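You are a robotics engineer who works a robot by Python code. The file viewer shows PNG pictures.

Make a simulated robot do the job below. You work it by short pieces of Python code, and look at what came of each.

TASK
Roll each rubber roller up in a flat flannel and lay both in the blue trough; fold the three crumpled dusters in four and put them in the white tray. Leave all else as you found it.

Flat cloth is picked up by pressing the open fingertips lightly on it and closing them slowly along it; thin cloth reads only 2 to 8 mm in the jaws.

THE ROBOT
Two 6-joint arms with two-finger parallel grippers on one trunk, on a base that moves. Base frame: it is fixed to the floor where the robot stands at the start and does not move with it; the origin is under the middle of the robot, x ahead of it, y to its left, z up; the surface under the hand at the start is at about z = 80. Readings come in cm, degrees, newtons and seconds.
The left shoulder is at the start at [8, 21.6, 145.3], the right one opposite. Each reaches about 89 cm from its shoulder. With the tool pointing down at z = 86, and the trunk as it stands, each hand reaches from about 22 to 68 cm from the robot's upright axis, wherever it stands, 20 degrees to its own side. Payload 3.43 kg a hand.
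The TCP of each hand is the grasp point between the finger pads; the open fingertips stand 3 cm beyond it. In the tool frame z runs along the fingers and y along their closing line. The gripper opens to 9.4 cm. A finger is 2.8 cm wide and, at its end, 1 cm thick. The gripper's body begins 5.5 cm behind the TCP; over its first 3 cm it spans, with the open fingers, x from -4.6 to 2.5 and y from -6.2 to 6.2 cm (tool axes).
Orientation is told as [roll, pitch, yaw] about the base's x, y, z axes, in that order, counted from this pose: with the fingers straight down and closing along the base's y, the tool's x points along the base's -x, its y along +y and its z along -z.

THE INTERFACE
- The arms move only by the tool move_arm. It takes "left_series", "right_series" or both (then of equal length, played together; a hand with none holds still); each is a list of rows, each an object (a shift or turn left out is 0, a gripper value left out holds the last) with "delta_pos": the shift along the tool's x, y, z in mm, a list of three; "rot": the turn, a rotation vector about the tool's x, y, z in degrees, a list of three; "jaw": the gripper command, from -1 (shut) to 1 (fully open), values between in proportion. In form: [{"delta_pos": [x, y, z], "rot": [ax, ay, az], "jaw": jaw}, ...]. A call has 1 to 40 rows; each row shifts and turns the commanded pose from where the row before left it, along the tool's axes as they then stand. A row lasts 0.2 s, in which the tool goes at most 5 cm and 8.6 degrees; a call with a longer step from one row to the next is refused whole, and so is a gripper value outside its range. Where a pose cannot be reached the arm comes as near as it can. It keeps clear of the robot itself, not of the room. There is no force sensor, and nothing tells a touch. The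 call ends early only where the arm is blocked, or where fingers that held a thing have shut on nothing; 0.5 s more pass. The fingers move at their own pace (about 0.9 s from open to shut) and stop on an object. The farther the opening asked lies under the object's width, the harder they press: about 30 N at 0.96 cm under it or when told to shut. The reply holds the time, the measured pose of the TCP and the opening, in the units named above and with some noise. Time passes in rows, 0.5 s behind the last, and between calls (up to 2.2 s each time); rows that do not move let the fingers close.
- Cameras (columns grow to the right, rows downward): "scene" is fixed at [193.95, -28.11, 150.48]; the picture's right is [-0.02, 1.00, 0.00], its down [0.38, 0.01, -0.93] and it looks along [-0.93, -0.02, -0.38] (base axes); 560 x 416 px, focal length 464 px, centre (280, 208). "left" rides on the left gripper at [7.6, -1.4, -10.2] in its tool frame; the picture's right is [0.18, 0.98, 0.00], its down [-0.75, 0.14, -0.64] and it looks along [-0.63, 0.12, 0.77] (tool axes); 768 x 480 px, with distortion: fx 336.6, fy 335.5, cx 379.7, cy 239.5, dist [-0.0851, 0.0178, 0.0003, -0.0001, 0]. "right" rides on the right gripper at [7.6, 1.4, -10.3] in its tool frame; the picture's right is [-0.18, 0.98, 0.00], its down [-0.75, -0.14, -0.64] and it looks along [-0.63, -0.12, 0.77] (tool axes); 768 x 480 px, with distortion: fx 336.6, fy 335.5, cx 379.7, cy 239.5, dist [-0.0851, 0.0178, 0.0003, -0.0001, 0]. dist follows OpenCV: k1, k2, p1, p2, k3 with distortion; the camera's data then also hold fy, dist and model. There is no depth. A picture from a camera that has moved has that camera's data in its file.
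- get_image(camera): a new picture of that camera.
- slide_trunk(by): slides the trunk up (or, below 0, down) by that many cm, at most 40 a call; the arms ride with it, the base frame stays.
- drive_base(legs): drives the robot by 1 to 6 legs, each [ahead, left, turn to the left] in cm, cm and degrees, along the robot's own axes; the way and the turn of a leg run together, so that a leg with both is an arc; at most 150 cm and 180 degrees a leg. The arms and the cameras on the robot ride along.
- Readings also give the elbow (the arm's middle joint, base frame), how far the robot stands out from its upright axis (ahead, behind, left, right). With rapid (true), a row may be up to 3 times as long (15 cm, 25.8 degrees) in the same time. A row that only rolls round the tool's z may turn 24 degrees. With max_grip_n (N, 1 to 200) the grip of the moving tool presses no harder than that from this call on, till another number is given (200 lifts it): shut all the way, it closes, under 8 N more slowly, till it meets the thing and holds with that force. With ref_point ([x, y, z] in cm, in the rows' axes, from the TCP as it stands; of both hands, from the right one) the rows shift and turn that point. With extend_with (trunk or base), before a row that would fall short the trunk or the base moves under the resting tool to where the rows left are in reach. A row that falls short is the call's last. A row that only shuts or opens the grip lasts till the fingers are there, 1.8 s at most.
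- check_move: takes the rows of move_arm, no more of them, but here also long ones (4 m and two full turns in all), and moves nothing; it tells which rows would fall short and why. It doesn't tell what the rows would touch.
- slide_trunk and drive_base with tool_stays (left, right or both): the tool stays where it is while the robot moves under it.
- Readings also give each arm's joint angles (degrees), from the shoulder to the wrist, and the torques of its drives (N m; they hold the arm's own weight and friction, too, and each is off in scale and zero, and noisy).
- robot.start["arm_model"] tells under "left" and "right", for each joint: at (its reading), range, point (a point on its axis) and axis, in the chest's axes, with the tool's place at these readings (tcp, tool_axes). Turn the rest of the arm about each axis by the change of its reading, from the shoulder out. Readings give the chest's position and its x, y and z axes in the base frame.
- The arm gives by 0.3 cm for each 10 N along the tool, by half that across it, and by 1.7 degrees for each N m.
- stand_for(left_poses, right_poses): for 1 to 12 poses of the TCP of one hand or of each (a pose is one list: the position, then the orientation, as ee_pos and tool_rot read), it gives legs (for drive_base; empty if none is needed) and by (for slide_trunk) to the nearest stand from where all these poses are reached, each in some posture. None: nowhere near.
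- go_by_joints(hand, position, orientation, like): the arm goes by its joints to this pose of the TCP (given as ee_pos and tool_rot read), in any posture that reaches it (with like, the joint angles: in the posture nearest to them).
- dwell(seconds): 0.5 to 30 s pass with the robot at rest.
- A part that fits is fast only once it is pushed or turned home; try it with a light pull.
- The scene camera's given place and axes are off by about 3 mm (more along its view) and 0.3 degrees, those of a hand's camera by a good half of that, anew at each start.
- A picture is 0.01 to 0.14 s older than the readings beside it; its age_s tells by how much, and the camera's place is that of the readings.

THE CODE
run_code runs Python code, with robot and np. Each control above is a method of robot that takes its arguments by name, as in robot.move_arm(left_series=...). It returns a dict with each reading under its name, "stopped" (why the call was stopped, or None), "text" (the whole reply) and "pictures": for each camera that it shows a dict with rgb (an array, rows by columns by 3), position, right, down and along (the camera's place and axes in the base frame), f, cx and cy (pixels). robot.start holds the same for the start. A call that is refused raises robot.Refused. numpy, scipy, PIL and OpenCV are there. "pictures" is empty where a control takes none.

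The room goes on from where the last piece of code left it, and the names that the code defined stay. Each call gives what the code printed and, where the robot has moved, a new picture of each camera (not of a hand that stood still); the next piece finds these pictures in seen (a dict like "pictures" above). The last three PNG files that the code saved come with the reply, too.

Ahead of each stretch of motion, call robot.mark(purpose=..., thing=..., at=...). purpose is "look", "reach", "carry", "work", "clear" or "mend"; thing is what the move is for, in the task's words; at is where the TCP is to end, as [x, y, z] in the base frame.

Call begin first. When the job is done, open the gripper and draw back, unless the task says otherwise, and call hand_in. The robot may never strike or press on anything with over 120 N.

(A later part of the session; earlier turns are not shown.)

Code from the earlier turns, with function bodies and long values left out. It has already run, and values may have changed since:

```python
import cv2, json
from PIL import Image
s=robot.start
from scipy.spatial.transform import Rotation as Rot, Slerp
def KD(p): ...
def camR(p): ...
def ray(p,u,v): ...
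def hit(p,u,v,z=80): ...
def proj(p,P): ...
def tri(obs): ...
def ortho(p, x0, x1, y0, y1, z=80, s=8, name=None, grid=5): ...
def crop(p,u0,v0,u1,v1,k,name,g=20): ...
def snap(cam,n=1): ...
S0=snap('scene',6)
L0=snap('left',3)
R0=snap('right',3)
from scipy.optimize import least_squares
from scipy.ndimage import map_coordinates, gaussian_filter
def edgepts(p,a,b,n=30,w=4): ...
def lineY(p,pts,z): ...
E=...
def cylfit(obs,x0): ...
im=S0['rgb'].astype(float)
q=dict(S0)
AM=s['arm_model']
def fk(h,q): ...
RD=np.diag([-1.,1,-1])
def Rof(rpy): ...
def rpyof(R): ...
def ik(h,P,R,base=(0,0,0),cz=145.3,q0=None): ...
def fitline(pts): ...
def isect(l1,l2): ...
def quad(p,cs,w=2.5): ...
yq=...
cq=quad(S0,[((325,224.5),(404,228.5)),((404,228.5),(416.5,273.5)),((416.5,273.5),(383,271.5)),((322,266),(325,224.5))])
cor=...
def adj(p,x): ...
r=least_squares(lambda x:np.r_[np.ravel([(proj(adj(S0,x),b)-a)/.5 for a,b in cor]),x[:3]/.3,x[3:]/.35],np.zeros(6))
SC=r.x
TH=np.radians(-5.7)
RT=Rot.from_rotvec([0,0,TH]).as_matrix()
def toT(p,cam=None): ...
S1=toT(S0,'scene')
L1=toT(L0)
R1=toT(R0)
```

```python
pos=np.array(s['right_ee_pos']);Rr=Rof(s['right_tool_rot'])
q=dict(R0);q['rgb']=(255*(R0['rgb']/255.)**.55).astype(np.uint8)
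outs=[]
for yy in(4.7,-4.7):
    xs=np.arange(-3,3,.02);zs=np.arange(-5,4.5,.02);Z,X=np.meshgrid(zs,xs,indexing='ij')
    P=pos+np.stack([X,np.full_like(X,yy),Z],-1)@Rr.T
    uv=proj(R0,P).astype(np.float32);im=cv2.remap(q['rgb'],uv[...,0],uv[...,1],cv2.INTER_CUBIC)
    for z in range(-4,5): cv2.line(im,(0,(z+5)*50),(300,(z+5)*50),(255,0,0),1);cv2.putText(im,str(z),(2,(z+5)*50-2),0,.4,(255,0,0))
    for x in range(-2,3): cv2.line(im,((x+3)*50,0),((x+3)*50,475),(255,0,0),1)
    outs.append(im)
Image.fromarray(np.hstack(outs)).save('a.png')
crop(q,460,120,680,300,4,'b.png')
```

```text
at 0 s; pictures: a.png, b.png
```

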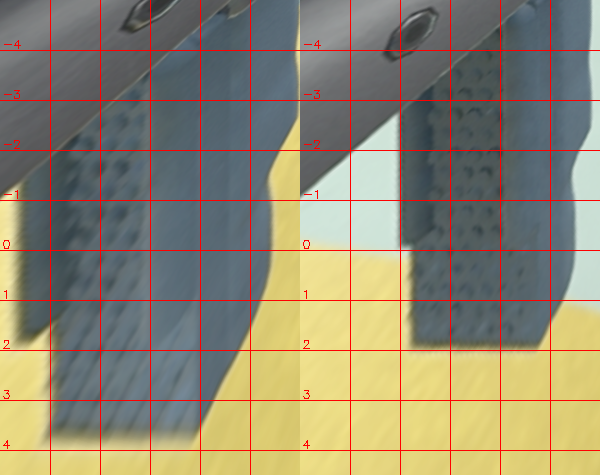

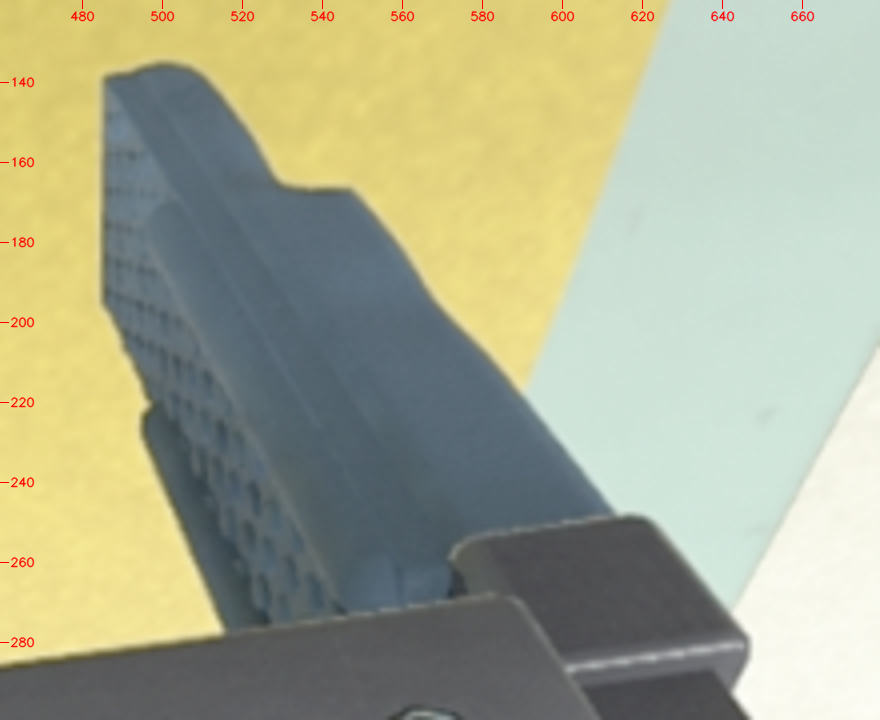

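```python
from scipy.interpolate import PchipInterpolator, CubicHermiteSpline
# pose = [u,v,z,tilt about u,tilt about v,yaw,opening] in table axes
def Rp(x): return Rot.from_rotvec(np.radians([x[3],x[4],0])).as_matrix()@Rot.from_euler('z',x[5],degrees=True).as_matrix()@RD
def pose_from(P,R,g,yaw_near=0):
    z=R[:,2];ax=np.cross([0,0,-1.],z);an=np.arctan2(np.linalg.norm(ax),-z[2]);tv=ax/(np.linalg.norm(ax)+1e-12)*an
    M=Rot.from_rotvec(-tv).as_matrix()@R@RD;yw=np.degrees(np.arctan2(M[1,0],M[0,0]));yw+=360*round((yaw_near-yw)/360)
    return np.array([*P,*np.degrees(tv[:2]),yw,g])
HS=('left','right');last=s;cmd={}
def meas(h,r=None):
    r=r or last
    return pose_from(RT.T@np.array(r[h+'_ee_pos']),RT.T@Rof(r[h+'_tool_rot']),r[h+'_finger_gap'],cmd[h][5] if h in cmd else 0)
def baseT():
    c=RT.T@np.array(last['chest position']);a=RT.T@np.array(last['chest axes'][0]);return (c[0],c[1],np.degrees(np.arctan2(a[1],a[0]))),c[2]
def anchor(hs=HS):
    for h in hs:
        g=cmd[h][6] if h in cmd else 9.4;cmd[h]=meas(h);cmd[h][6]=g
anchor()
def mark(purpose,thing,at): robot.mark(purpose=purpose,thing=thing,at=[round(float(x),1) for x in RT@np.array(at[:3],float)])
def status(tq=False):
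    for h in HS:
        print(h[0],'meas',meas(h).round(2).tolist(),'err',(meas(h)-cmd[h])[:6].round(2).tolist(),*(['tq',last[h+'_joint torques']] if tq else []))
    b,cz=baseT();print('t',last['t'],'base',np.round(b,1),'cz',round(cz,1),'stopped',last['stopped'])
def plan(keys,ease=True):
    # keys: dicts with l / r poses (None entries hold), v = cm a row, n = least rows
    hs=[h for h in HS if any(h[0] in k for k in keys)];X={h:[cmd[h].copy()] for h in hs};N=[]
    for k in keys:
        n=k.get('n',1)
        for h in hs:
            a=X[h][-1];b=a.copy()
            if h[0] in k:
                for i,x in enumerate(k[h[0]]):
                    if x is not None:b[i]=x
            X[h].append(b);an=np.degrees(Rot.from_matrix(Rp(a).T@Rp(b)).magnitude());an=max(an,abs(b[5]-a[5]))
            n=max(n,int(np.ceil(np.linalg.norm(b[:3]-a[:3])/k.get('v',4)-1e-6)),int(np.ceil(an/8-1e-6)))
        N.append(n)
    for it in range(200):
        T=np.r_[0,np.cumsum(N)];out={};worst=(0,0)
        for h in hs:
            Y=np.array(X[h]);t=np.arange(T[-1]+1)
            lin=np.stack([np.interp(t,T,Y[:,i]) for i in range(7)],1)
            if ease and len(T)>2:
                d=PchipInterpolator(T,Y).derivative()(T);d[0]=.6*(Y[1]-Y[0])/N[0];d[-1]=.4*(Y[-1]-Y[-2])/N[-1]
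                Z=CubicHermiteSpline(T,Y,d)(t)
            else: Z=lin
            out[h]=Z
            for i in range(len(Z)-1):
                e=max(np.linalg.norm(Z[i+1,:3]-Z[i,:3])/4.95,np.degrees(Rot.from_matrix(Rp(Z[i]).T@Rp(Z[i+1])).magnitude())/8.5)
                if e>worst[0]:worst=(e,np.searchsorted(T,i,side='right')-1)
        if worst[0]<=1:return out
        N[worst[1]]+=1
def rows_of(Z):
    rows=[]
    for a,b in zip(Z[:-1],Z[1:]):
        Ra=Rp(a);rows.append({'delta_pos':(Ra.T@(b[:3]-a[:3])*10).round(3).tolist(),'rot':np.degrees(Rot.from_matrix(Ra.T@Rp(b)).as_rotvec()).round(4).tolist(),'jaw':float(np.clip(b[6]/4.7-1,-1,1))})
    return rows
def reach(out,base=None,cz=None,step=2):
    b,c=baseT();b=base or b;c=cz or c;ok=True
    for h,Z in out.items():
        q=last[h+'_joint angles'];bad=[]
        for i in sorted(set(list(range(0,len(Z),step))+[len(Z)-1])):
            q,e=ik(h,Z[i,:3],Rp(Z[i]),b,c,q)
            if e>.1:bad.append((i,e))
        if bad:print('short',h,bad,q);ok=False
    return ok
def play(out,**kw):
    global last
    n=len(next(iter(out.values())))-1
    for i in range(0,n,40):
        a={h+'_series':rows_of(Z[i:i+41]) for h,Z in out.items()}
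        last=robot.move_arm(**a,**kw)
        for h,Z in out.items():cmd[h]=Z[min(i+40,n)].copy()
        if last['stopped']:
            print('STOPPED',last['text'][:700]);return False
    return True
def go(keys,ease=True,force=False,**kw):
    out=plan(keys,ease)
    if not reach(out) and not force: raise RuntimeError('out of reach')
    return play(out,**kw)
def drive(u,v,hd=0,**kw):
    global last
    (u0,v0,h0),_=baseT();dt=hd-h0;a=np.radians(h0+dt/2);k=1/np.sinc(np.radians(dt)/2/np.pi)
    d=k*np.array([[np.cos(a),np.sin(a)],[-np.sin(a),np.cos(a)]])@[u-u0,v-v0]
    last=robot.drive_base(legs=[[float(d[0]),float(d[1]),float(dt)]],**kw);anchor()
    if last['stopped']:print('STOPPED',last['text'][:600])
def trunk(z,**kw):
    global last
    last=robot.slide_trunk(by=float(z-baseT()[1]),**kw);anchor()
def pic(cam,n=1):
    ps=[robot.get_image(camera=cam)['pictures'][cam] for i in range(n)];p=dict(ps[0])
    p['rgb']=np.mean([q['rgb'] for q in ps],0).round().astype(np.uint8)
    for k in('position','right','down','along'):p[k]=np.mean([q[k] for q in ps],0)
    return toT(p,cam)
mark('reach','red rubber roller',[53,37.1,83.6])
drive(15,-15,0)
status(True);print(last['text'])
```

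```text
l meas [68.14, -9.46, 97.2, 0.0, 0.0, 0.1, 9.4] err [0.0, 0.0, 0.0, 0.0, 0.0, 0.0] tq [-0.7, 9.43, 0.44, 10.01, -0.01, 0.04, 0.11]
r meas [58.9, -56.27, 92.81, 0.1, 0.2, 0.1, 9.4] err [0.0, 0.0, 0.0, 0.0, 0.0, 0.0] tq [-0.35, 11.09, 0.26, 7.36, 0.01, -0.11, -0.17]
t 2.4 base [ 15.2 -15.1   0. ] cz 145.3 stopped None
t: 2.4
left_ee_pos: [66.86, -16.18, 97.2]
left_tool_rot: [0.0, 0.0, -5.6]
left_finger_gap: 9.4
left_joint angles: [-19.6, 20.5, 0.0, 85.3, 0.0, -105.8, 19.7]
left_joint torques: [-0.7, 9.43, 0.44, 10.01, -0.01, 0.04, 0.11]
left_elbow: [38.2, -2.6, 112.7]
right_ee_pos: [53.02, -61.84, 92.81]
right_tool_rot: [0.1, 0.2, -5.6]
right_finger_gap: 9.4
right_joint angles: [28.9, 8.6, 0.0, 94.2, 0.0, -102.8, -29.0]
right_joint torques: [-0.35, 11.09, 0.26, 7.36, 0.01, -0.11, -0.17]
right_elbow: [26.8, -43.7, 110.0]
trunk travel left (down, up): [-78.5, 5.5]
robot x, y, heading: [13.45, -16.02, -5.6]
stands out: [58.0, 40.0, 37.0, 48.0]
chest position: [13.63, -16.5, 145.3]
chest axes: [[0.9951, -0.0988, -0.0011], [0.0988, 0.9951, 0.0012], [0.001, -0.0013, 1.0]]
at 2 s; pictures: scene, right, left
```

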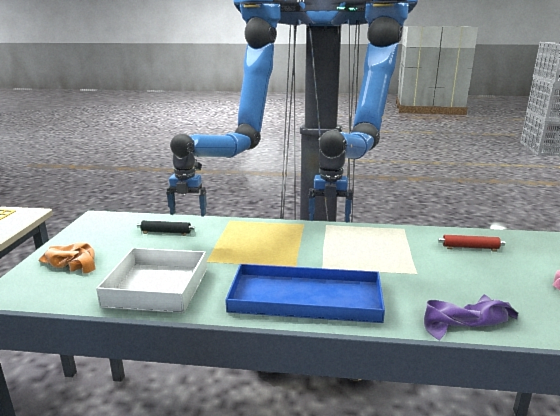

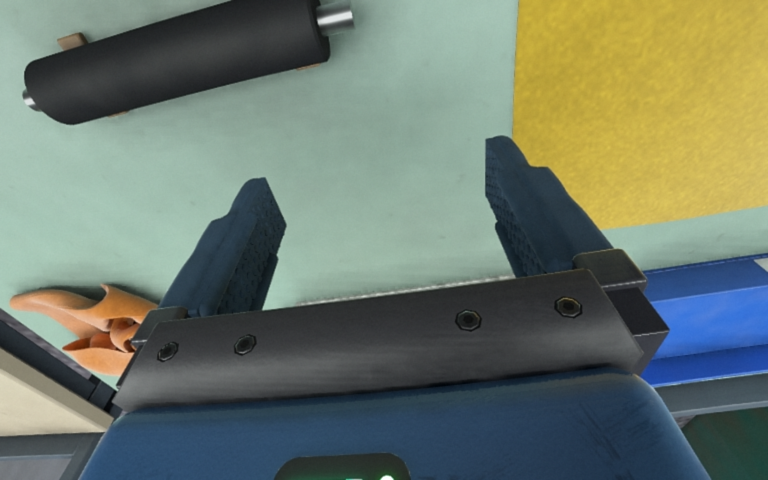

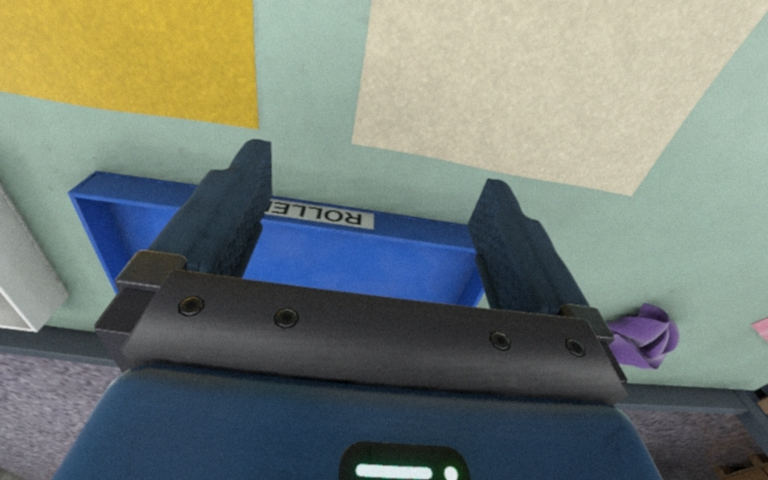

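```python
L2=pic('left',3);R2=pic('right',3)
def corner(p,c,a,b,w=3): return isect(fitline(edgepts(p,c,a,w=w)),fitline(edgepts(p,c,b,w=w)))
c1=corner(L1,(384,280),(410,220),(310,269));c2=corner(L2,(633,194),(670,143),(560,182));print(tri([(L1,*c1),(L2,*c2)]))
c1=corner(L1,(58,212),(35,155),(5,206));c2=corner(L2,(259,128),(257,60),(190,120));print(tri([(L1,*c1),(L2,*c2)]))
print('black',tri([(R1,135.5,211),(R2,352,15)]))
print('trough',hit(L2,97,172,80),hit(L2,69,193,84),hit(L2,75,193,84))
mark('reach','rubber rollers',[53,37.1,83.6])
go([dict(l=[53,37.1,91,0,0,-90,7],r=[53,-67.4,91,0,0,90,7],v=4.5)])
status(True)
```

```text
(array([73.01, 17.05, 80.02]), [0.05, 0.05])
(array([ 73.16, -18.98,  80.05]), [0.06, 0.06])
black (array([ 52.88, -56.81,  82.16]), [0.02, 0.02])
trough [ 79.96922554 -34.87368973  80.        ] [ 79.78189149 -34.72145435  84.        ] [ 79.68680257 -34.15709967  84.        ]
l meas [52.87, 37.19, 90.96, -0.0, 0.1, -90.0, 6.91] err [-0.13, 0.09, -0.04, -0.0, 0.1, 0.0] tq [-1.0, 7.26, 0.71, 10.15, 0.05, 0.2, 0.11]
r meas [52.9, -67.32, 91.07, 0.1, -0.2, 90.1, 6.91] err [-0.1, 0.08, 0.07, 0.1, -0.2, 0.1] tq [-0.71, 11.38, 0.31, 7.86, -0.06, -0.01, -0.1]
t 5.6 base [ 15.1 -14.9   0. ] cz 145.3 stopped None
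at 6 s; pictures: scene, right, left
```

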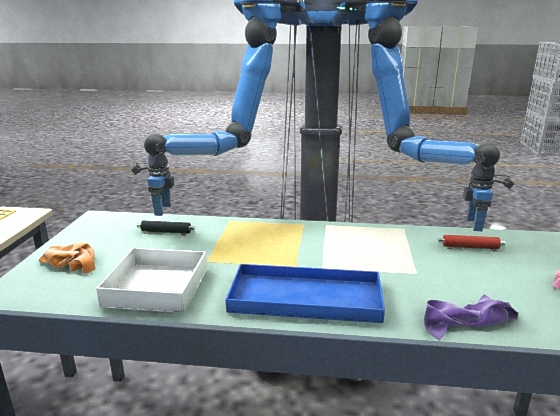

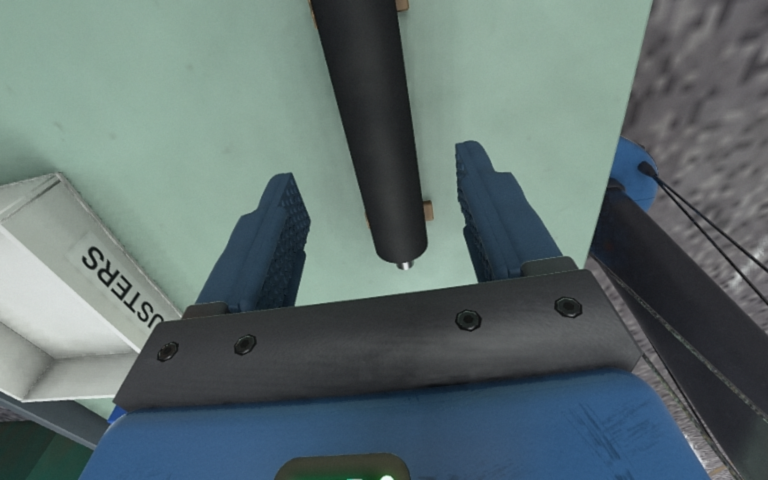

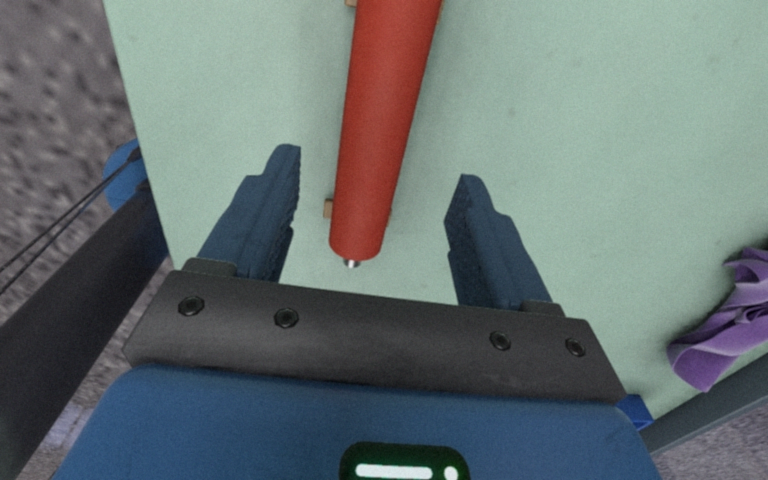

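```python
L3=pic('left',2);R3=pic('right',2)
print('red',cylfit([(L3,edgepts(L3,(355,15),(334,195)),1),(L3,edgepts(L3,(440,15),(392,205)),1),(L1,edgepts(L1,(605,153),(695,187)),1),(L1,edgepts(L1,(570,191),(703,233)),1)],[53,82,0,2,37]))
print('black',cylfit([(R3,edgepts(R3,(322,35),(364,205)),1),(R3,edgepts(R3,(398,15),(423,195)),1),(R1,edgepts(R1,(0,200),(80,192)),1),(R1,edgepts(R1,(0,247),(118,237)),1)],[53,82,0,2,-67]))
print(hit(R2,30,98,82.05),hit(R2,352,15,82.05))
go([dict(l=[53.05,37.1,83.8,0,0,-90,6.5],r=[53,-67.5,83.8,0,0,90,6.5],v=2.5),dict(l=[None]*6+[4.4],r=[None]*6+[4.4],n=2),dict(l=[None]*6+[3.0],r=[None]*6+[3.0],n=3)])
status(True)
```

```text
red (array([5.26706237e+01, 8.30979214e+01, 4.76521550e-03, 1.87970639e+00]), np.float64(0.011029865797714759))
black (array([5.30600953e+01, 8.19177420e+01, 4.36027617e-03, 2.01523025e+00]), np.float64(0.03732559401530431))
[ 52.74017743 -78.15615244  82.05      ] [ 52.86649122 -56.82934507  82.05      ]
l meas [52.69, 37.18, 83.78, -0.2, 0.2, -89.9, 3.94] err [-0.36, 0.08, -0.02, -0.2, 0.2, 0.1] tq [-3.23, 9.2, 0.21, 10.81, 1.11, 1.32, 0.07]
r meas [52.83, -67.4, 83.96, 0.0, 0.0, 90.1, 3.94] err [-0.17, 0.1, 0.16, 0.0, 0.0, 0.1] tq [-0.9, 12.57, 0.33, 8.04, 0.24, 0.13, -0.12]
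t 8.7 base [ 14.9 -14.9   0. ] cz 145.3 stopped None
at 9 s; pictures: scene, right, left
```

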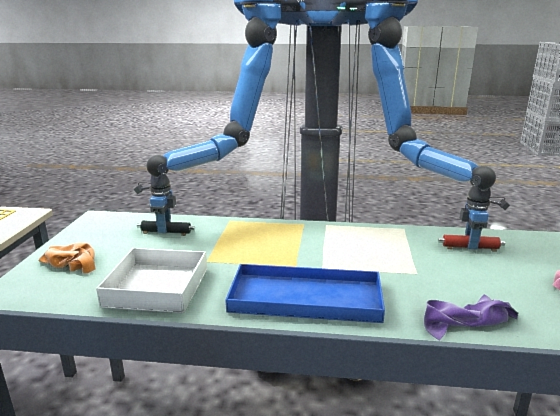

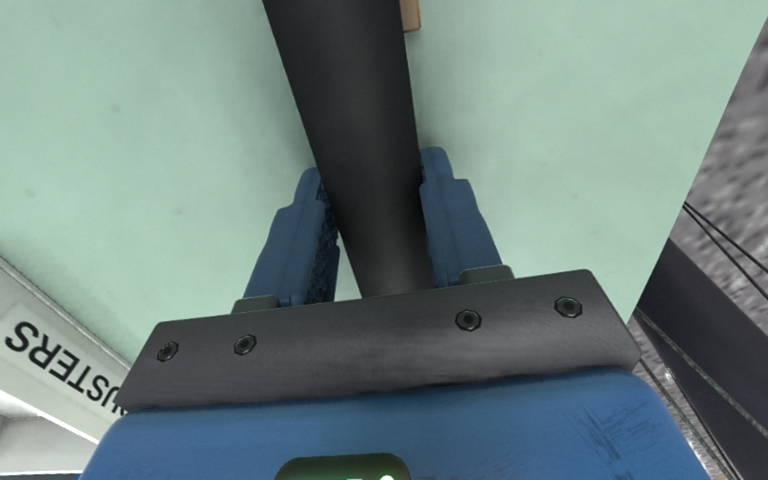

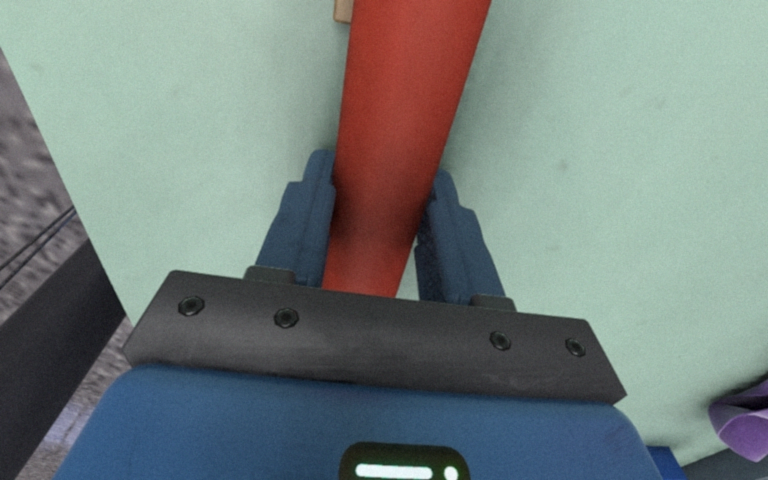

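```python
N=None
mark('carry','rubber rollers onto the flannels',[53,3,84])
go([dict(l=[52.9,37.1,87.5],r=[53,-67.5,87.5],v=2),dict(l=[53,3,87],r=[53,-33,87],v=4),dict(l=[53,3,84.0],r=[53,-33,83.95],v=1.2)])
status(True)
```

```text
l meas [52.92, 3.14, 83.99, -0.2, -0.1, -89.9, 3.94] err [-0.08, 0.14, -0.01, -0.2, -0.1, 0.1] tq [-0.81, 3.63, 0.5, 11.75, 0.07, 0.06, 0.03]
r meas [52.98, -32.9, 84.02, -0.1, 0.1, 90.1, 3.94] err [-0.02, 0.1, 0.07, -0.1, 0.1, 0.1] tq [-0.84, 5.48, 0.27, 8.41, -0.09, 0.02, -0.11]
t 12.4 base [ 15.1 -14.9   0. ] cz 145.3 stopped None
at 12 s; pictures: scene, right, left
```

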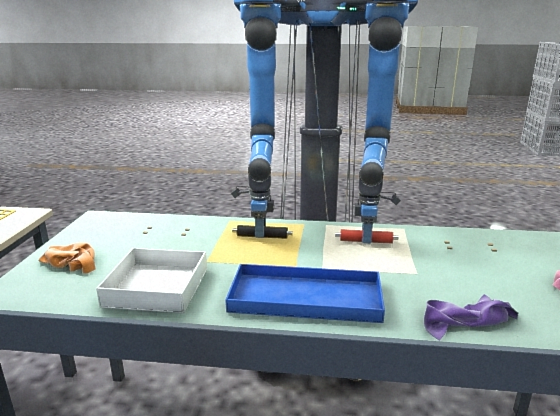

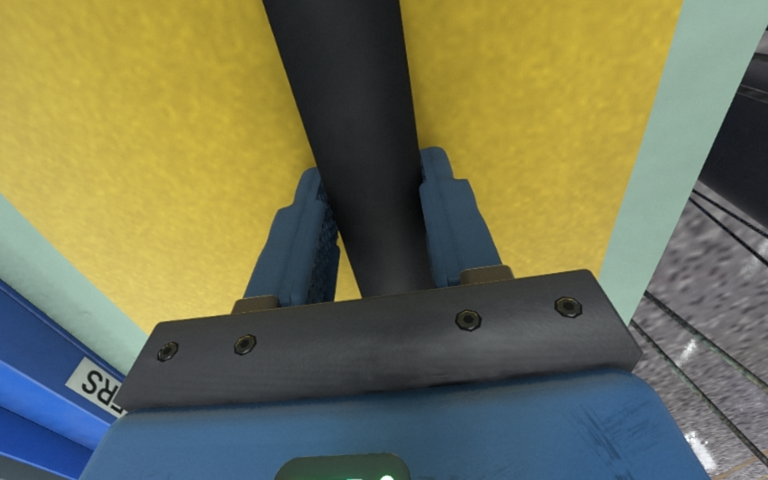

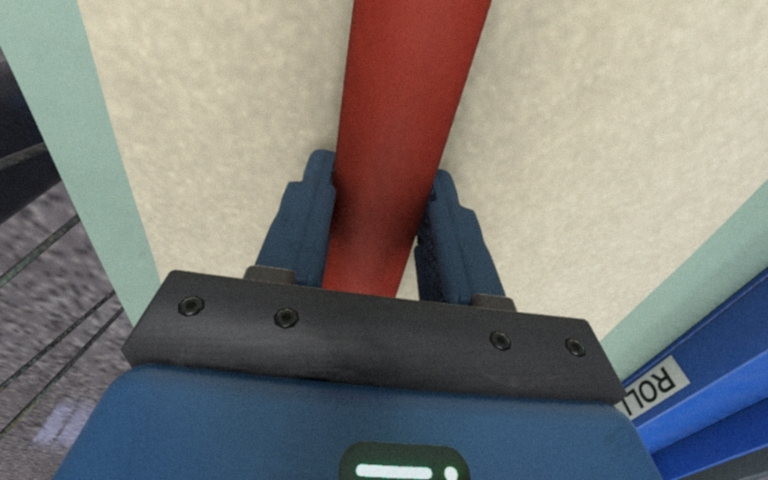

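```python
go([dict(l=[N,N,83.82],r=[N,N,83.82],n=1)])
status(True)
mark('clear','rubber rollers',[53,3,88.5])
go([dict(l=[N]*6+[4.3],r=[N]*6+[4.3],n=3),dict(l=[N]*6+[5.6],r=[N]*6+[5.6],n=2),dict(l=[53,3,88.6],r=[53,-33,88.6],v=2)])
status(True)
```

```text
l meas [52.9, 3.15, 83.79, -0.2, -0.1, -89.9, 3.94] err [-0.1, 0.15, -0.03, -0.2, -0.1, 0.1] tq [-0.98, 3.35, 0.64, 11.39, 0.12, 0.14, 0.06]
r meas [53.0, -32.89, 83.98, -0.1, -0.0, 90.1, 3.94] err [-0.0, 0.11, 0.16, -0.1, -0.0, 0.1] tq [-0.25, 4.09, 0.33, 7.68, -0.02, -0.13, -0.14]
t 13.1 base [ 15.1 -14.9   0. ] cz 145.3 stopped None
l meas [52.8, 3.12, 88.62, -0.2, -0.1, -89.9, 5.56] err [-0.2, 0.12, 0.02, -0.2, -0.1, 0.1] tq [-0.89, 3.72, 0.79, 10.14, 0.08, 0.09, 0.06]
r meas [52.91, -32.92, 88.67, -0.1, -0.1, 90.1, 5.56] err [-0.09, 0.08, 0.07, -0.1, -0.1, 0.1] tq [-0.34, 5.27, 0.25, 7.37, -0.03, -0.11, -0.15]
t 15.9 base [ 15.  -14.9   0. ] cz 145.3 stopped None
at 16 s; pictures: scene, right, left
```

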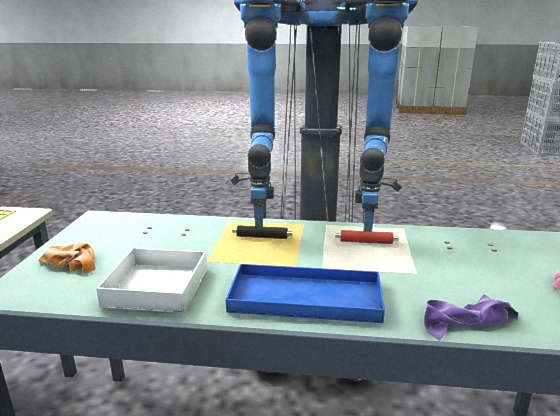

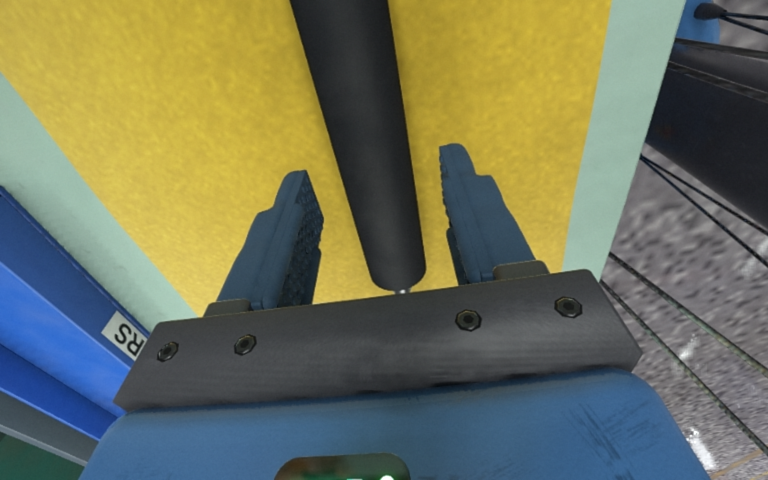

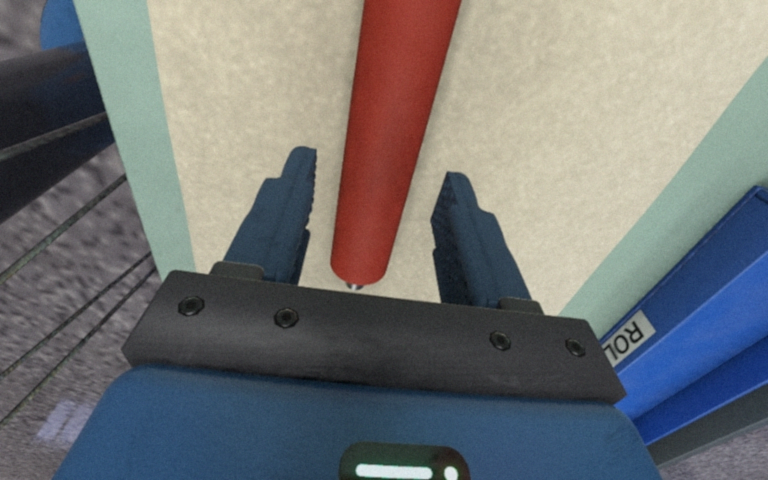

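```python
mark('reach','cream flannel hem',[43.3,10,83])
go([dict(l=[43.4,9.9,86.5,0,0,-90,3.2],r=[43.4,-4.1,86.5,0,0,90,3.2],v=4),dict(l=[43.4,9.9,83.5],r=[43.4,-4.1,83.5],v=1.5)])
status(True)
go([dict(l=[N,N,83.0],r=[N,N,82.95],n=2)])
status(True)
```

```text
l meas [43.21, 9.98, 86.48, -0.2, -0.0, -89.9, 3.29] err [-0.19, 0.08, 2.98, -0.2, -0.0, 0.1] tq [-0.56, -0.21, 0.42, 9.6, -0.07, 0.27, 0.06]
r meas [43.64, -4.97, 86.96, -0.2, -0.0, 90.1, 3.27] err [0.24, -0.87, 3.46, -0.2, -0.0, 0.1] tq [-0.34, 8.94, 0.22, 7.24, 0.06, 0.04, -0.16]
t 18.2 base [ 15.1 -14.9   0. ] cz 145.3 stopped None
l meas [43.25, 10.07, 85.95, -0.2, -0.0, -89.8, 3.29] err [-0.15, 0.17, 2.95, -0.2, -0.0, 0.2] tq [-1.12, 0.25, 0.26, 9.6, 0.04, 0.25, 0.1]
r meas [43.65, -4.9, 86.41, -0.2, -0.0, 90.1, 3.27] err [0.25, -0.8, 3.46, -0.2, -0.0, 0.1] tq [-0.37, 8.98, 0.2, 7.84, -0.06, -0.05, -0.15]
t 19.0 base [ 15.1 -14.9   0. ] cz 145.3 stopped None
at 19 s; pictures: scene, right, left
```

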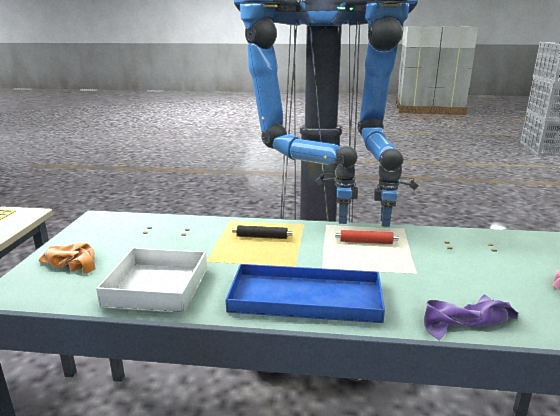

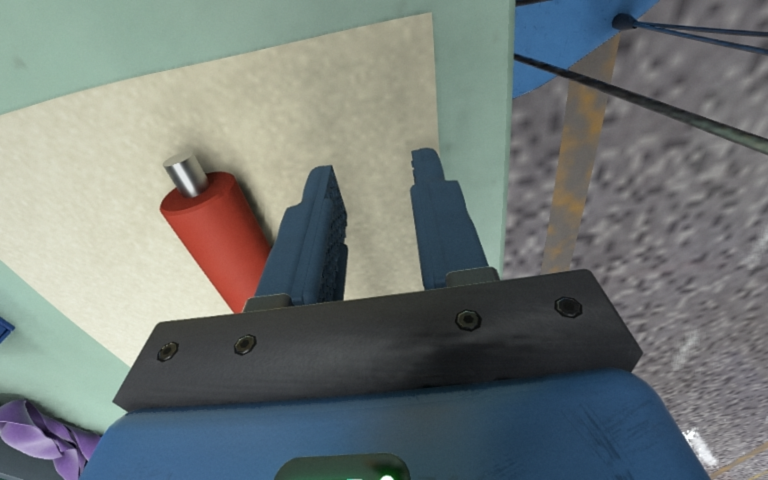

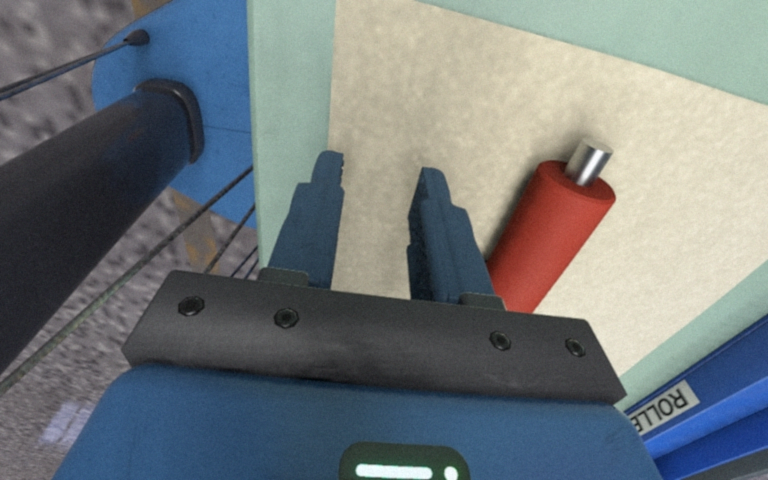

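```python
print(last['text'][:300]);print([k for k in last.keys()])
anchor()
def chk(keys,ease=True):
    out=plan(keys,ease);r=robot.check_move(**{h+'_series':rows_of(Z[:41]) for h,Z in out.items()});return r
for hw in(7,7.5,8):
    r=chk([dict(l=[43.4,3+hw,83,0,0,-90],r=[43.4,3-hw,83,0,0,90],n=3)]);print(hw,r['text'],r.keys())
```

```text
t: 19.0
left_ee_pos: [44.04, 5.72, 85.95]
left_tool_rot: [0.0, -0.2, -95.5]
left_finger_gap: 3.29
left_joint angles: [9.7, -23.7, 0.0, 112.8, 0.2, -89.1, -99.5]
left_joint torques: [-1.12, 0.25, 0.26, 9.6, 0.04, 0.25, 0.1]
left_elbow: [12.4, 3.6, 110.7]
right_ee_pos: [42.95, -9.21, 86.41]
right_tool
['stopped', 'text', 't', 'left_ee_pos', 'left_tool_rot', 'left_finger_gap', 'left_joint angles', 'left_joint torques', 'left_elbow', 'right_ee_pos', 'right_tool_rot', 'right_finger_gap', 'right_joint angles', 'right_joint torques', 'right_elbow', "left joints allow a turn about the tool's z of", "right joints allow a turn about the tool's z of", 'trunk travel left (down, up)', 'robot x, y, heading', 'stands out', 'chest position', 'chest axes', 'pictures']
7 right hand would fall short: row 1, 2, 3 (row 1: the arm would meet the robot's body; short by 0.7 cm and 0.0 degrees; no clear posture reaches the last pose from here; it does with the base 7.1 cm ahead and 7.1 to the left; it does with the tool turned by [-9.0, 12.0, 0.0] degrees about the base axes; with extend_with the robot looks for a place from which the rows are in reach) dict_keys(['stopped', 'text', 'right hand would fall short', 'pictures'])
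7.5 right hand would fall short: row 1, 2, 3 (row 1: the arm would meet the robot's body; short by 0.4 cm and 0.0 degrees; no clear posture reaches the last pose from here; it does with the base 7.1 cm ahead and 7.1 to the left; it does with the tool turned by [-9.0, 12.0, 0.0] degrees about the base axes; with extend_with the robot looks for a place from which the rows are in reach) dict_keys(['stopped', 'text', 'right hand would fall short', 'pictures'])
8 right hand would fall short: row 3 (row 3: the arm would meet the robot's body; short by 0.9 cm and 0.0 degrees; no clear posture reaches the last pose from here; it does with the base 7.1 cm ahead and 7.1 to the left; it does with the tool turned by [-9.0, 12.0, 0.0] degrees about the base axes; with extend_with the robot looks for a place from which the rows are in reach) dict_keys(['stopped', 'text', 'right hand would fall short', 'pictures'])
at 19 s; pictures: scene
```

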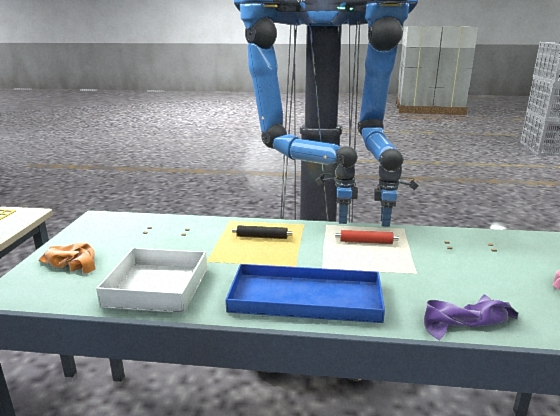

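```python
for l,r_ in(([43.4,20,86],[43.4,-4,83]),([43.4,20,86],[43.4,0,83]),([43.4,4,86],[43.4,-10,86]),([43.4,2,86],[43.4,-10,86]),([43.4,0,86],[43.4,-10,86]),([43.4,10,83],[43.4,-7,83]),([46,10,83],[46,-4,83])):
    r=chk([dict(l=l,r=r_,n=4)]);print(l,r_,r['text'][:230])
print(last['right_elbow'],RT.T@np.array(last['right_elbow']))
```

```text
[43.4, 20, 86] [43.4, -4, 83] left hand would fall short: row 3, 4 (row 3: the arm would meet the robot's body; short by 0.6 cm and 0.0 degrees; the last pose is in reach with the trunk moved by 5.0 cm; with extend_with the robot looks for a place from which t
[43.4, 20, 86] [43.4, 0, 83] left hand would fall short: row 3, 4 (row 3: the arm would meet the robot's body; short by 0.6 cm and 0.0 degrees; the last pose is in reach with the trunk moved by 5.0 cm; with extend_with the robot looks for a place from which t
[43.4, 4, 86] [43.4, -10, 86] every row is in reach
[43.4, 2, 86] [43.4, -10, 86] every row is in reach
[43.4, 0, 86] [43.4, -10, 86] every row is in reach
[43.4, 10, 83] [43.4, -7, 83] every row is in reach
[46, 10, 83] [46, -4, 83] every row is in reach
[23.0, -34.0, 109.4] [ 26.2631496  -31.54753513 109.4       ]
at 19 s; pictures: scene
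```

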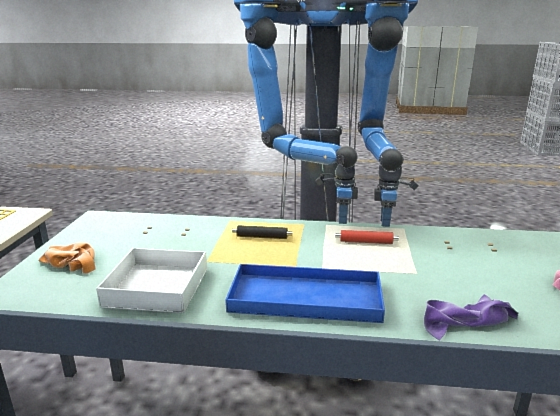

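```python
def play(out,check=True,**kw):
    global last
    n=len(next(iter(out.values())))-1
    for i in range(0,n,40):
        a={h+'_series':rows_of(Z[i:i+41]) for h,Z in out.items()}
        if check:
            c=robot.check_move(**a)
            if 'every row is in reach' not in c['text']: raise RuntimeError('chunk %d: '%i+c['text'])
        last=robot.move_arm(**a,**kw)
        for h,Z in out.items():cmd[h]=Z[min(i+40,n)].copy()
        head=last['text'].split('t: ')[0].strip()
        if head:print('NOTE',head[:500])
        far=[h for h in out if np.linalg.norm((meas(h)-cmd[h])[:3])>1.2]
        if last['stopped'] or far:
            print('STOPPED',last['stopped'],far,[(k,v) for k,v in last.items() if 'short' in k]);anchor(list(out));raise RuntimeError('stopped')
    return True
def go(keys,ease=True,**kw): return play(plan(keys,ease),**kw)
for vv in(-5.5,-6,-6.5): print(vv,chk([dict(l=[43.5,6-vv,82.6,0,0,-90],r=[43.5,vv,82.6,0,0,90],n=3)])['text'][:150])
Lp=pic('left');Rp_=pic('right')
print([hit(Lp,*q).round(2) for q in edgepts(Lp,(337,0),(330,140),3)],[hit(Rp_,*q).round(2) for q in edgepts(Rp_,(432,15),(439,140),3)])
```

```text
-5.5 every row is in reach
-6 every row is in reach
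-6.5 every row is in reach
[array([40.43, 16.03, 80.  ]), array([40.55, 13.7 , 80.  ]), array([40.67, 10.92, 80.  ])] [array([ 40.42, -10.5 ,  80.  ]), array([40.51, -8.3 , 80.  ]), array([40.61, -5.71, 80.  ])]
at 19 s; pictures: scene
```

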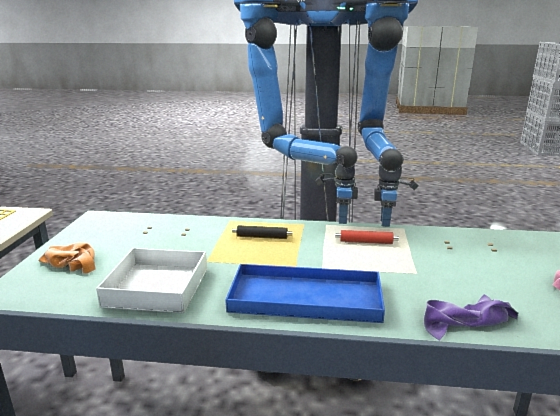

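```python
go([dict(l=[43.4,11.4,83.6,0,0,-90],r=[43.4,-5.6,83.6,0,0,90],v=1.5),dict(l=[N,N,82.95],r=[N,N,82.95],n=2)])
status(True)
```

```text
l meas [43.43, 11.39, 83.15, 0.2, 0.1, -90.4, 3.19] err [0.03, -0.01, 0.2, 0.2, 0.1, -0.4] tq [-0.64, -0.5, 0.41, 7.37, 0.01, 0.16, 0.06]
r meas [43.37, -5.67, 83.1, 0.3, 0.1, 90.1, 2.97] err [-0.03, -0.07, 0.15, 0.3, 0.1, 0.1] tq [-0.5, 7.6, 0.28, 6.58, -0.03, 0.02, -0.15]
t 20.6 base [ 15.  -14.9   0. ] cz 145.3 stopped None
at 21 s; pictures: scene, right, left
```

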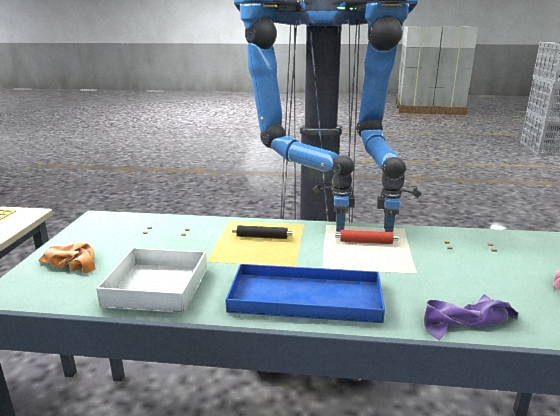

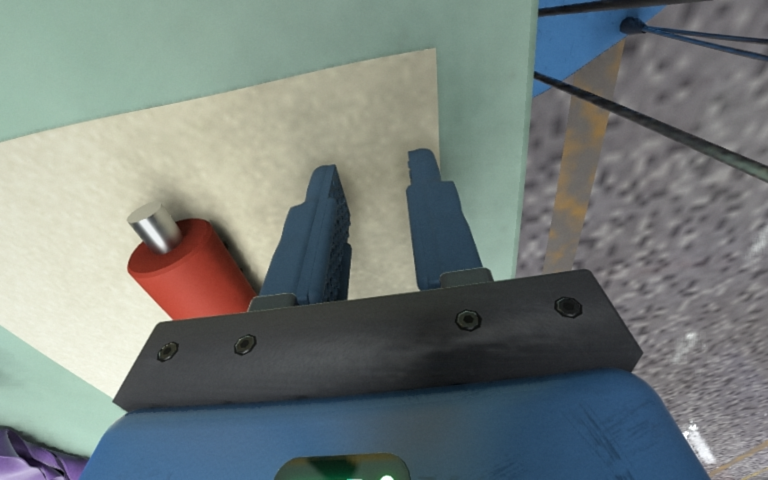

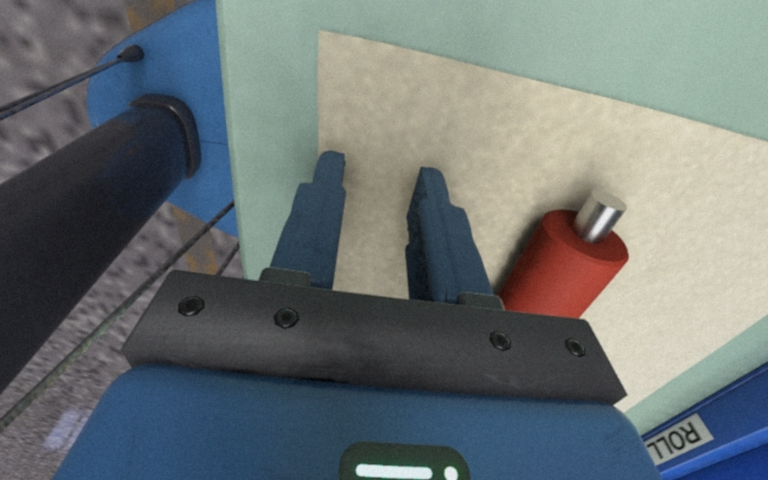

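```python
mark('work','cream flannel hem',[44.8,11.4,83])
go([dict(l=[44.75,N,N,N,N,N,0],r=[44.75,N,82.88,N,N,N,0],n=9),dict(n=2,l=[N],r=[N])],ease=False)
status(True)
```

```text
l meas [44.72, 11.39, 83.16, 0.2, 0.1, -90.0, 0.19] err [-0.03, -0.01, 0.21, 0.2, 0.1, 0.0] tq [-0.74, 0.82, 0.34, 8.65, 0.01, 0.54, 0.07]
r meas [44.68, -5.6, 83.1, 0.3, -0.0, 89.9, 0.19] err [-0.07, -0.0, 0.22, 0.3, -0.0, -0.1] tq [0.18, 7.75, 0.32, 5.91, -0.25, 0.14, -0.19]
t 22.9 base [ 15.  -14.9   0. ] cz 145.3 stopped None
at 23 s; pictures: scene, right, left
```

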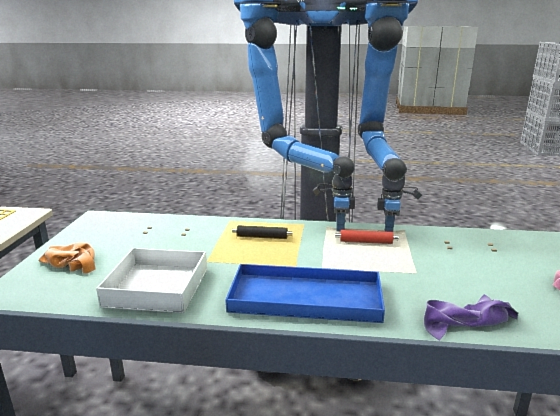

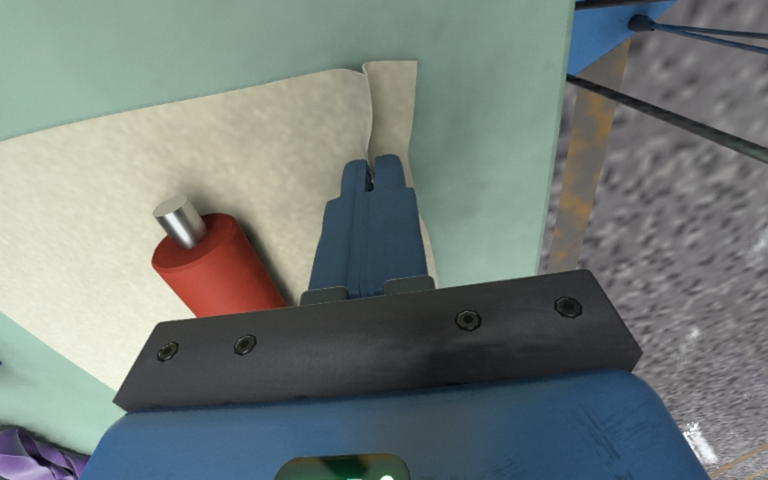

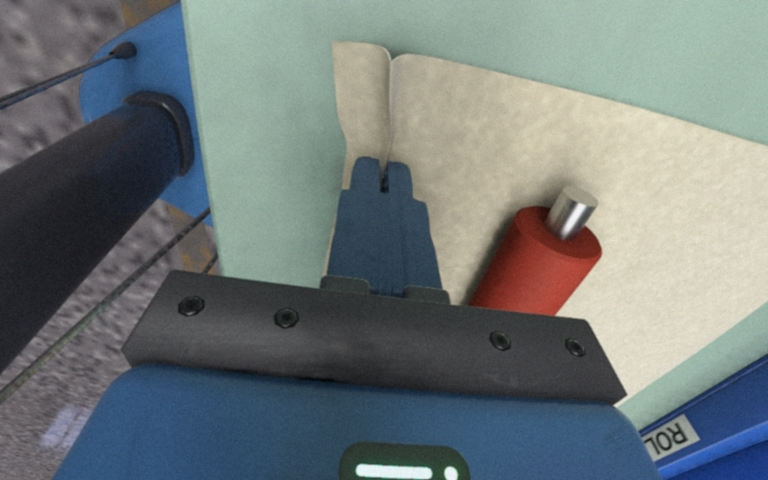

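```python
mark('work','cream flannel over the red roller',[55.2,11.4,87.8])
arc=[(44.95,81),(46.1,83.6),(48.4,85.9),(50.9,86.6),(53,86.2),(54.4,85.3),(55.2,84.8)]
go([dict(l=[u,N,z+3],r=[u,N,z+3],v=1.8) for u,z in arc])
status(True)
crop(pic('scene',3),300,190,440,290,7,'a.png')
```

```text
l meas [55.24, 11.3, 87.87, 0.2, 0.1, -90.0, 0.19] err [0.04, -0.1, 0.07, 0.2, 0.1, 0.0] tq [-0.37, 3.79, 0.47, 9.87, 0.03, 0.1, 0.04]
r meas [55.14, -5.7, 87.81, 0.3, -0.0, 89.9, 0.19] err [-0.06, -0.1, 0.01, 0.3, -0.0, -0.1] tq [-0.67, 12.25, 0.25, 7.24, -0.1, 0.06, -0.12]
t 25.7 base [ 15.  -14.9   0. ] cz 145.3 stopped None
at 26 s; pictures: scene, right, left, a.png
```

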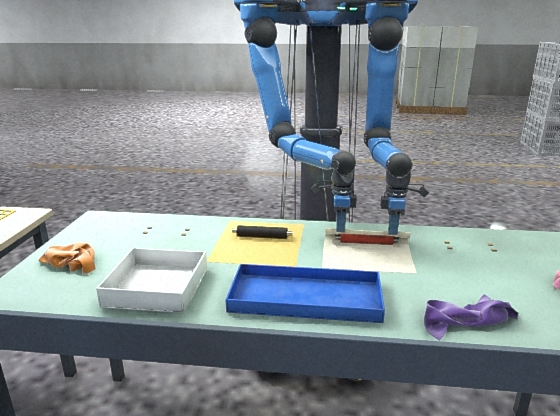

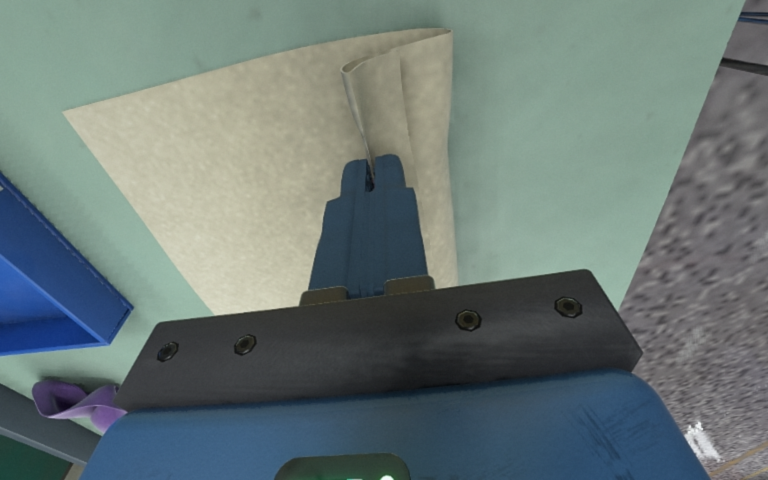

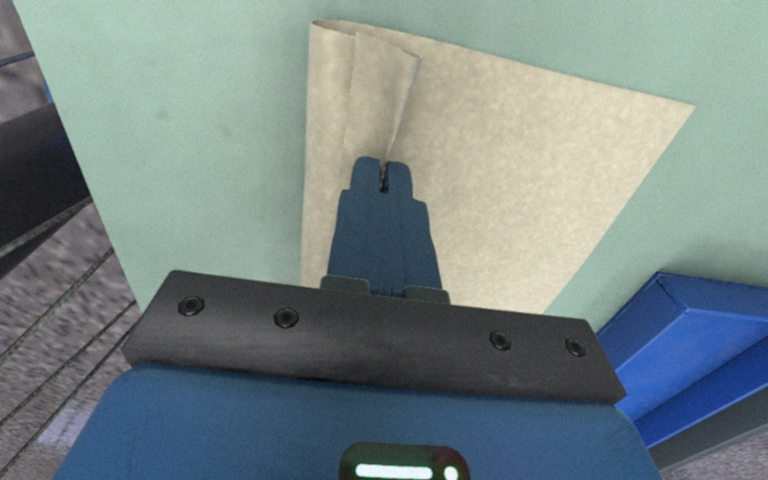

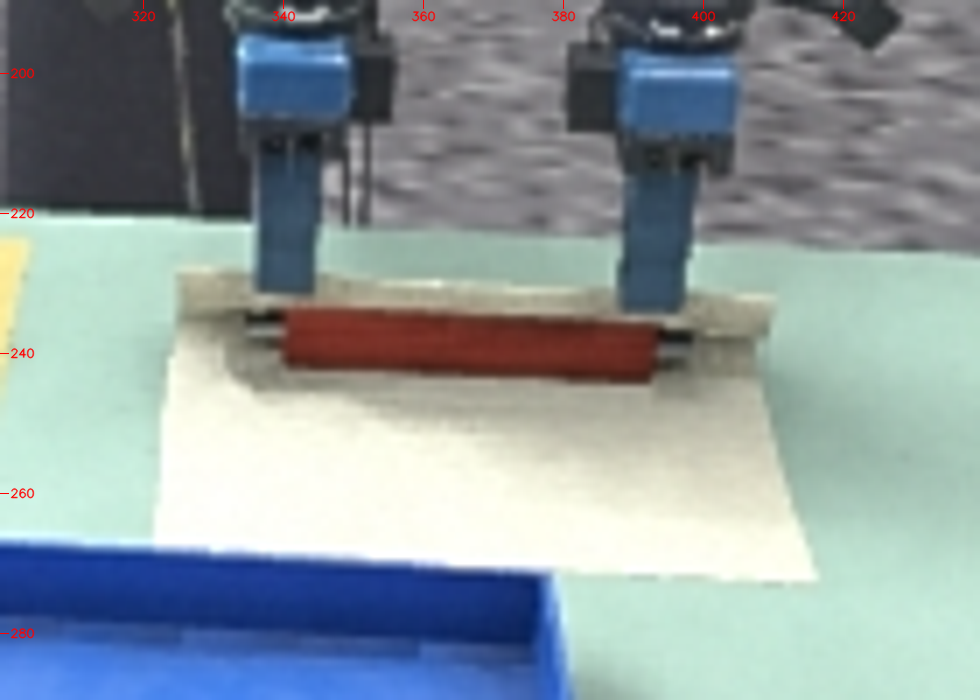

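```python
Sp=pic('scene',3)
def roller_scene(p,a,b,z=82.15,r=2.0,sign=1):
    # lower silhouette of the roller in the scene picture -> axis u at two places
    out=[]
    for q in edgepts(p,a,b,6,w=2):
        d=ray(p,*q);o=p['position'];n=np.array([-d[2],0,d[0]]);n/=np.linalg.norm(n)
        if n[2]<0:n=-n
        u=o[0]+(sign*r-n[2]*(z-o[2]))/n[0];out.append((round(u,2),round(hit(p,*q,z-1.7*sign)[1],1)))
    return np.array(out).tolist()
print(roller_scene(Sp,(342,242.3),(391,244.2)), roller_scene(Sp,(238,236),(286,238)))
go([dict(l=[56.1,N,87.45],r=[56.1,N,87.45],n=2),dict(l=[57.2,N,87.45,N,N,N,2.4],r=[57.2,N,87.45,N,N,N,2.4],n=4),dict(l=[N],r=[N],n=1),dict(l=[58.6,N,90.5,N,N,N,3.5],r=[58.6,N,90.5,N,N,N,3.5],v=1.2)])
status(True)
crop(pic('scene',3),300,190,440,290,7,'a.png')
```

```text
[[54.43, -3.5], [54.14, -0.8], [54.51, 1.9], [54.26, 4.6], [54.09, 7.3], [54.36, 10.0]] [[53.84, -39.2], [53.56, -36.4], [53.84, -33.5], [53.7, -30.7], [53.79, -27.9], [53.81, -25.2]]
l meas [58.6, 11.32, 90.51, 0.2, -0.1, -90.0, 3.51] err [-0.0, -0.08, 0.01, 0.2, -0.1, -0.0] tq [-0.76, 5.08, 0.46, 9.81, 0.09, 0.17, 0.13]
r meas [58.56, -5.65, 90.48, 0.2, -0.3, 90.0, 3.48] err [-0.04, -0.05, -0.02, 0.2, -0.3, -0.0] tq [-0.51, 13.68, 0.27, 7.32, -0.05, 0.02, -0.12]
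t 28.5 base [ 15.1 -14.9   0. ] cz 145.3 stopped None
at 29 s; pictures: scene, right, left, a.png
```

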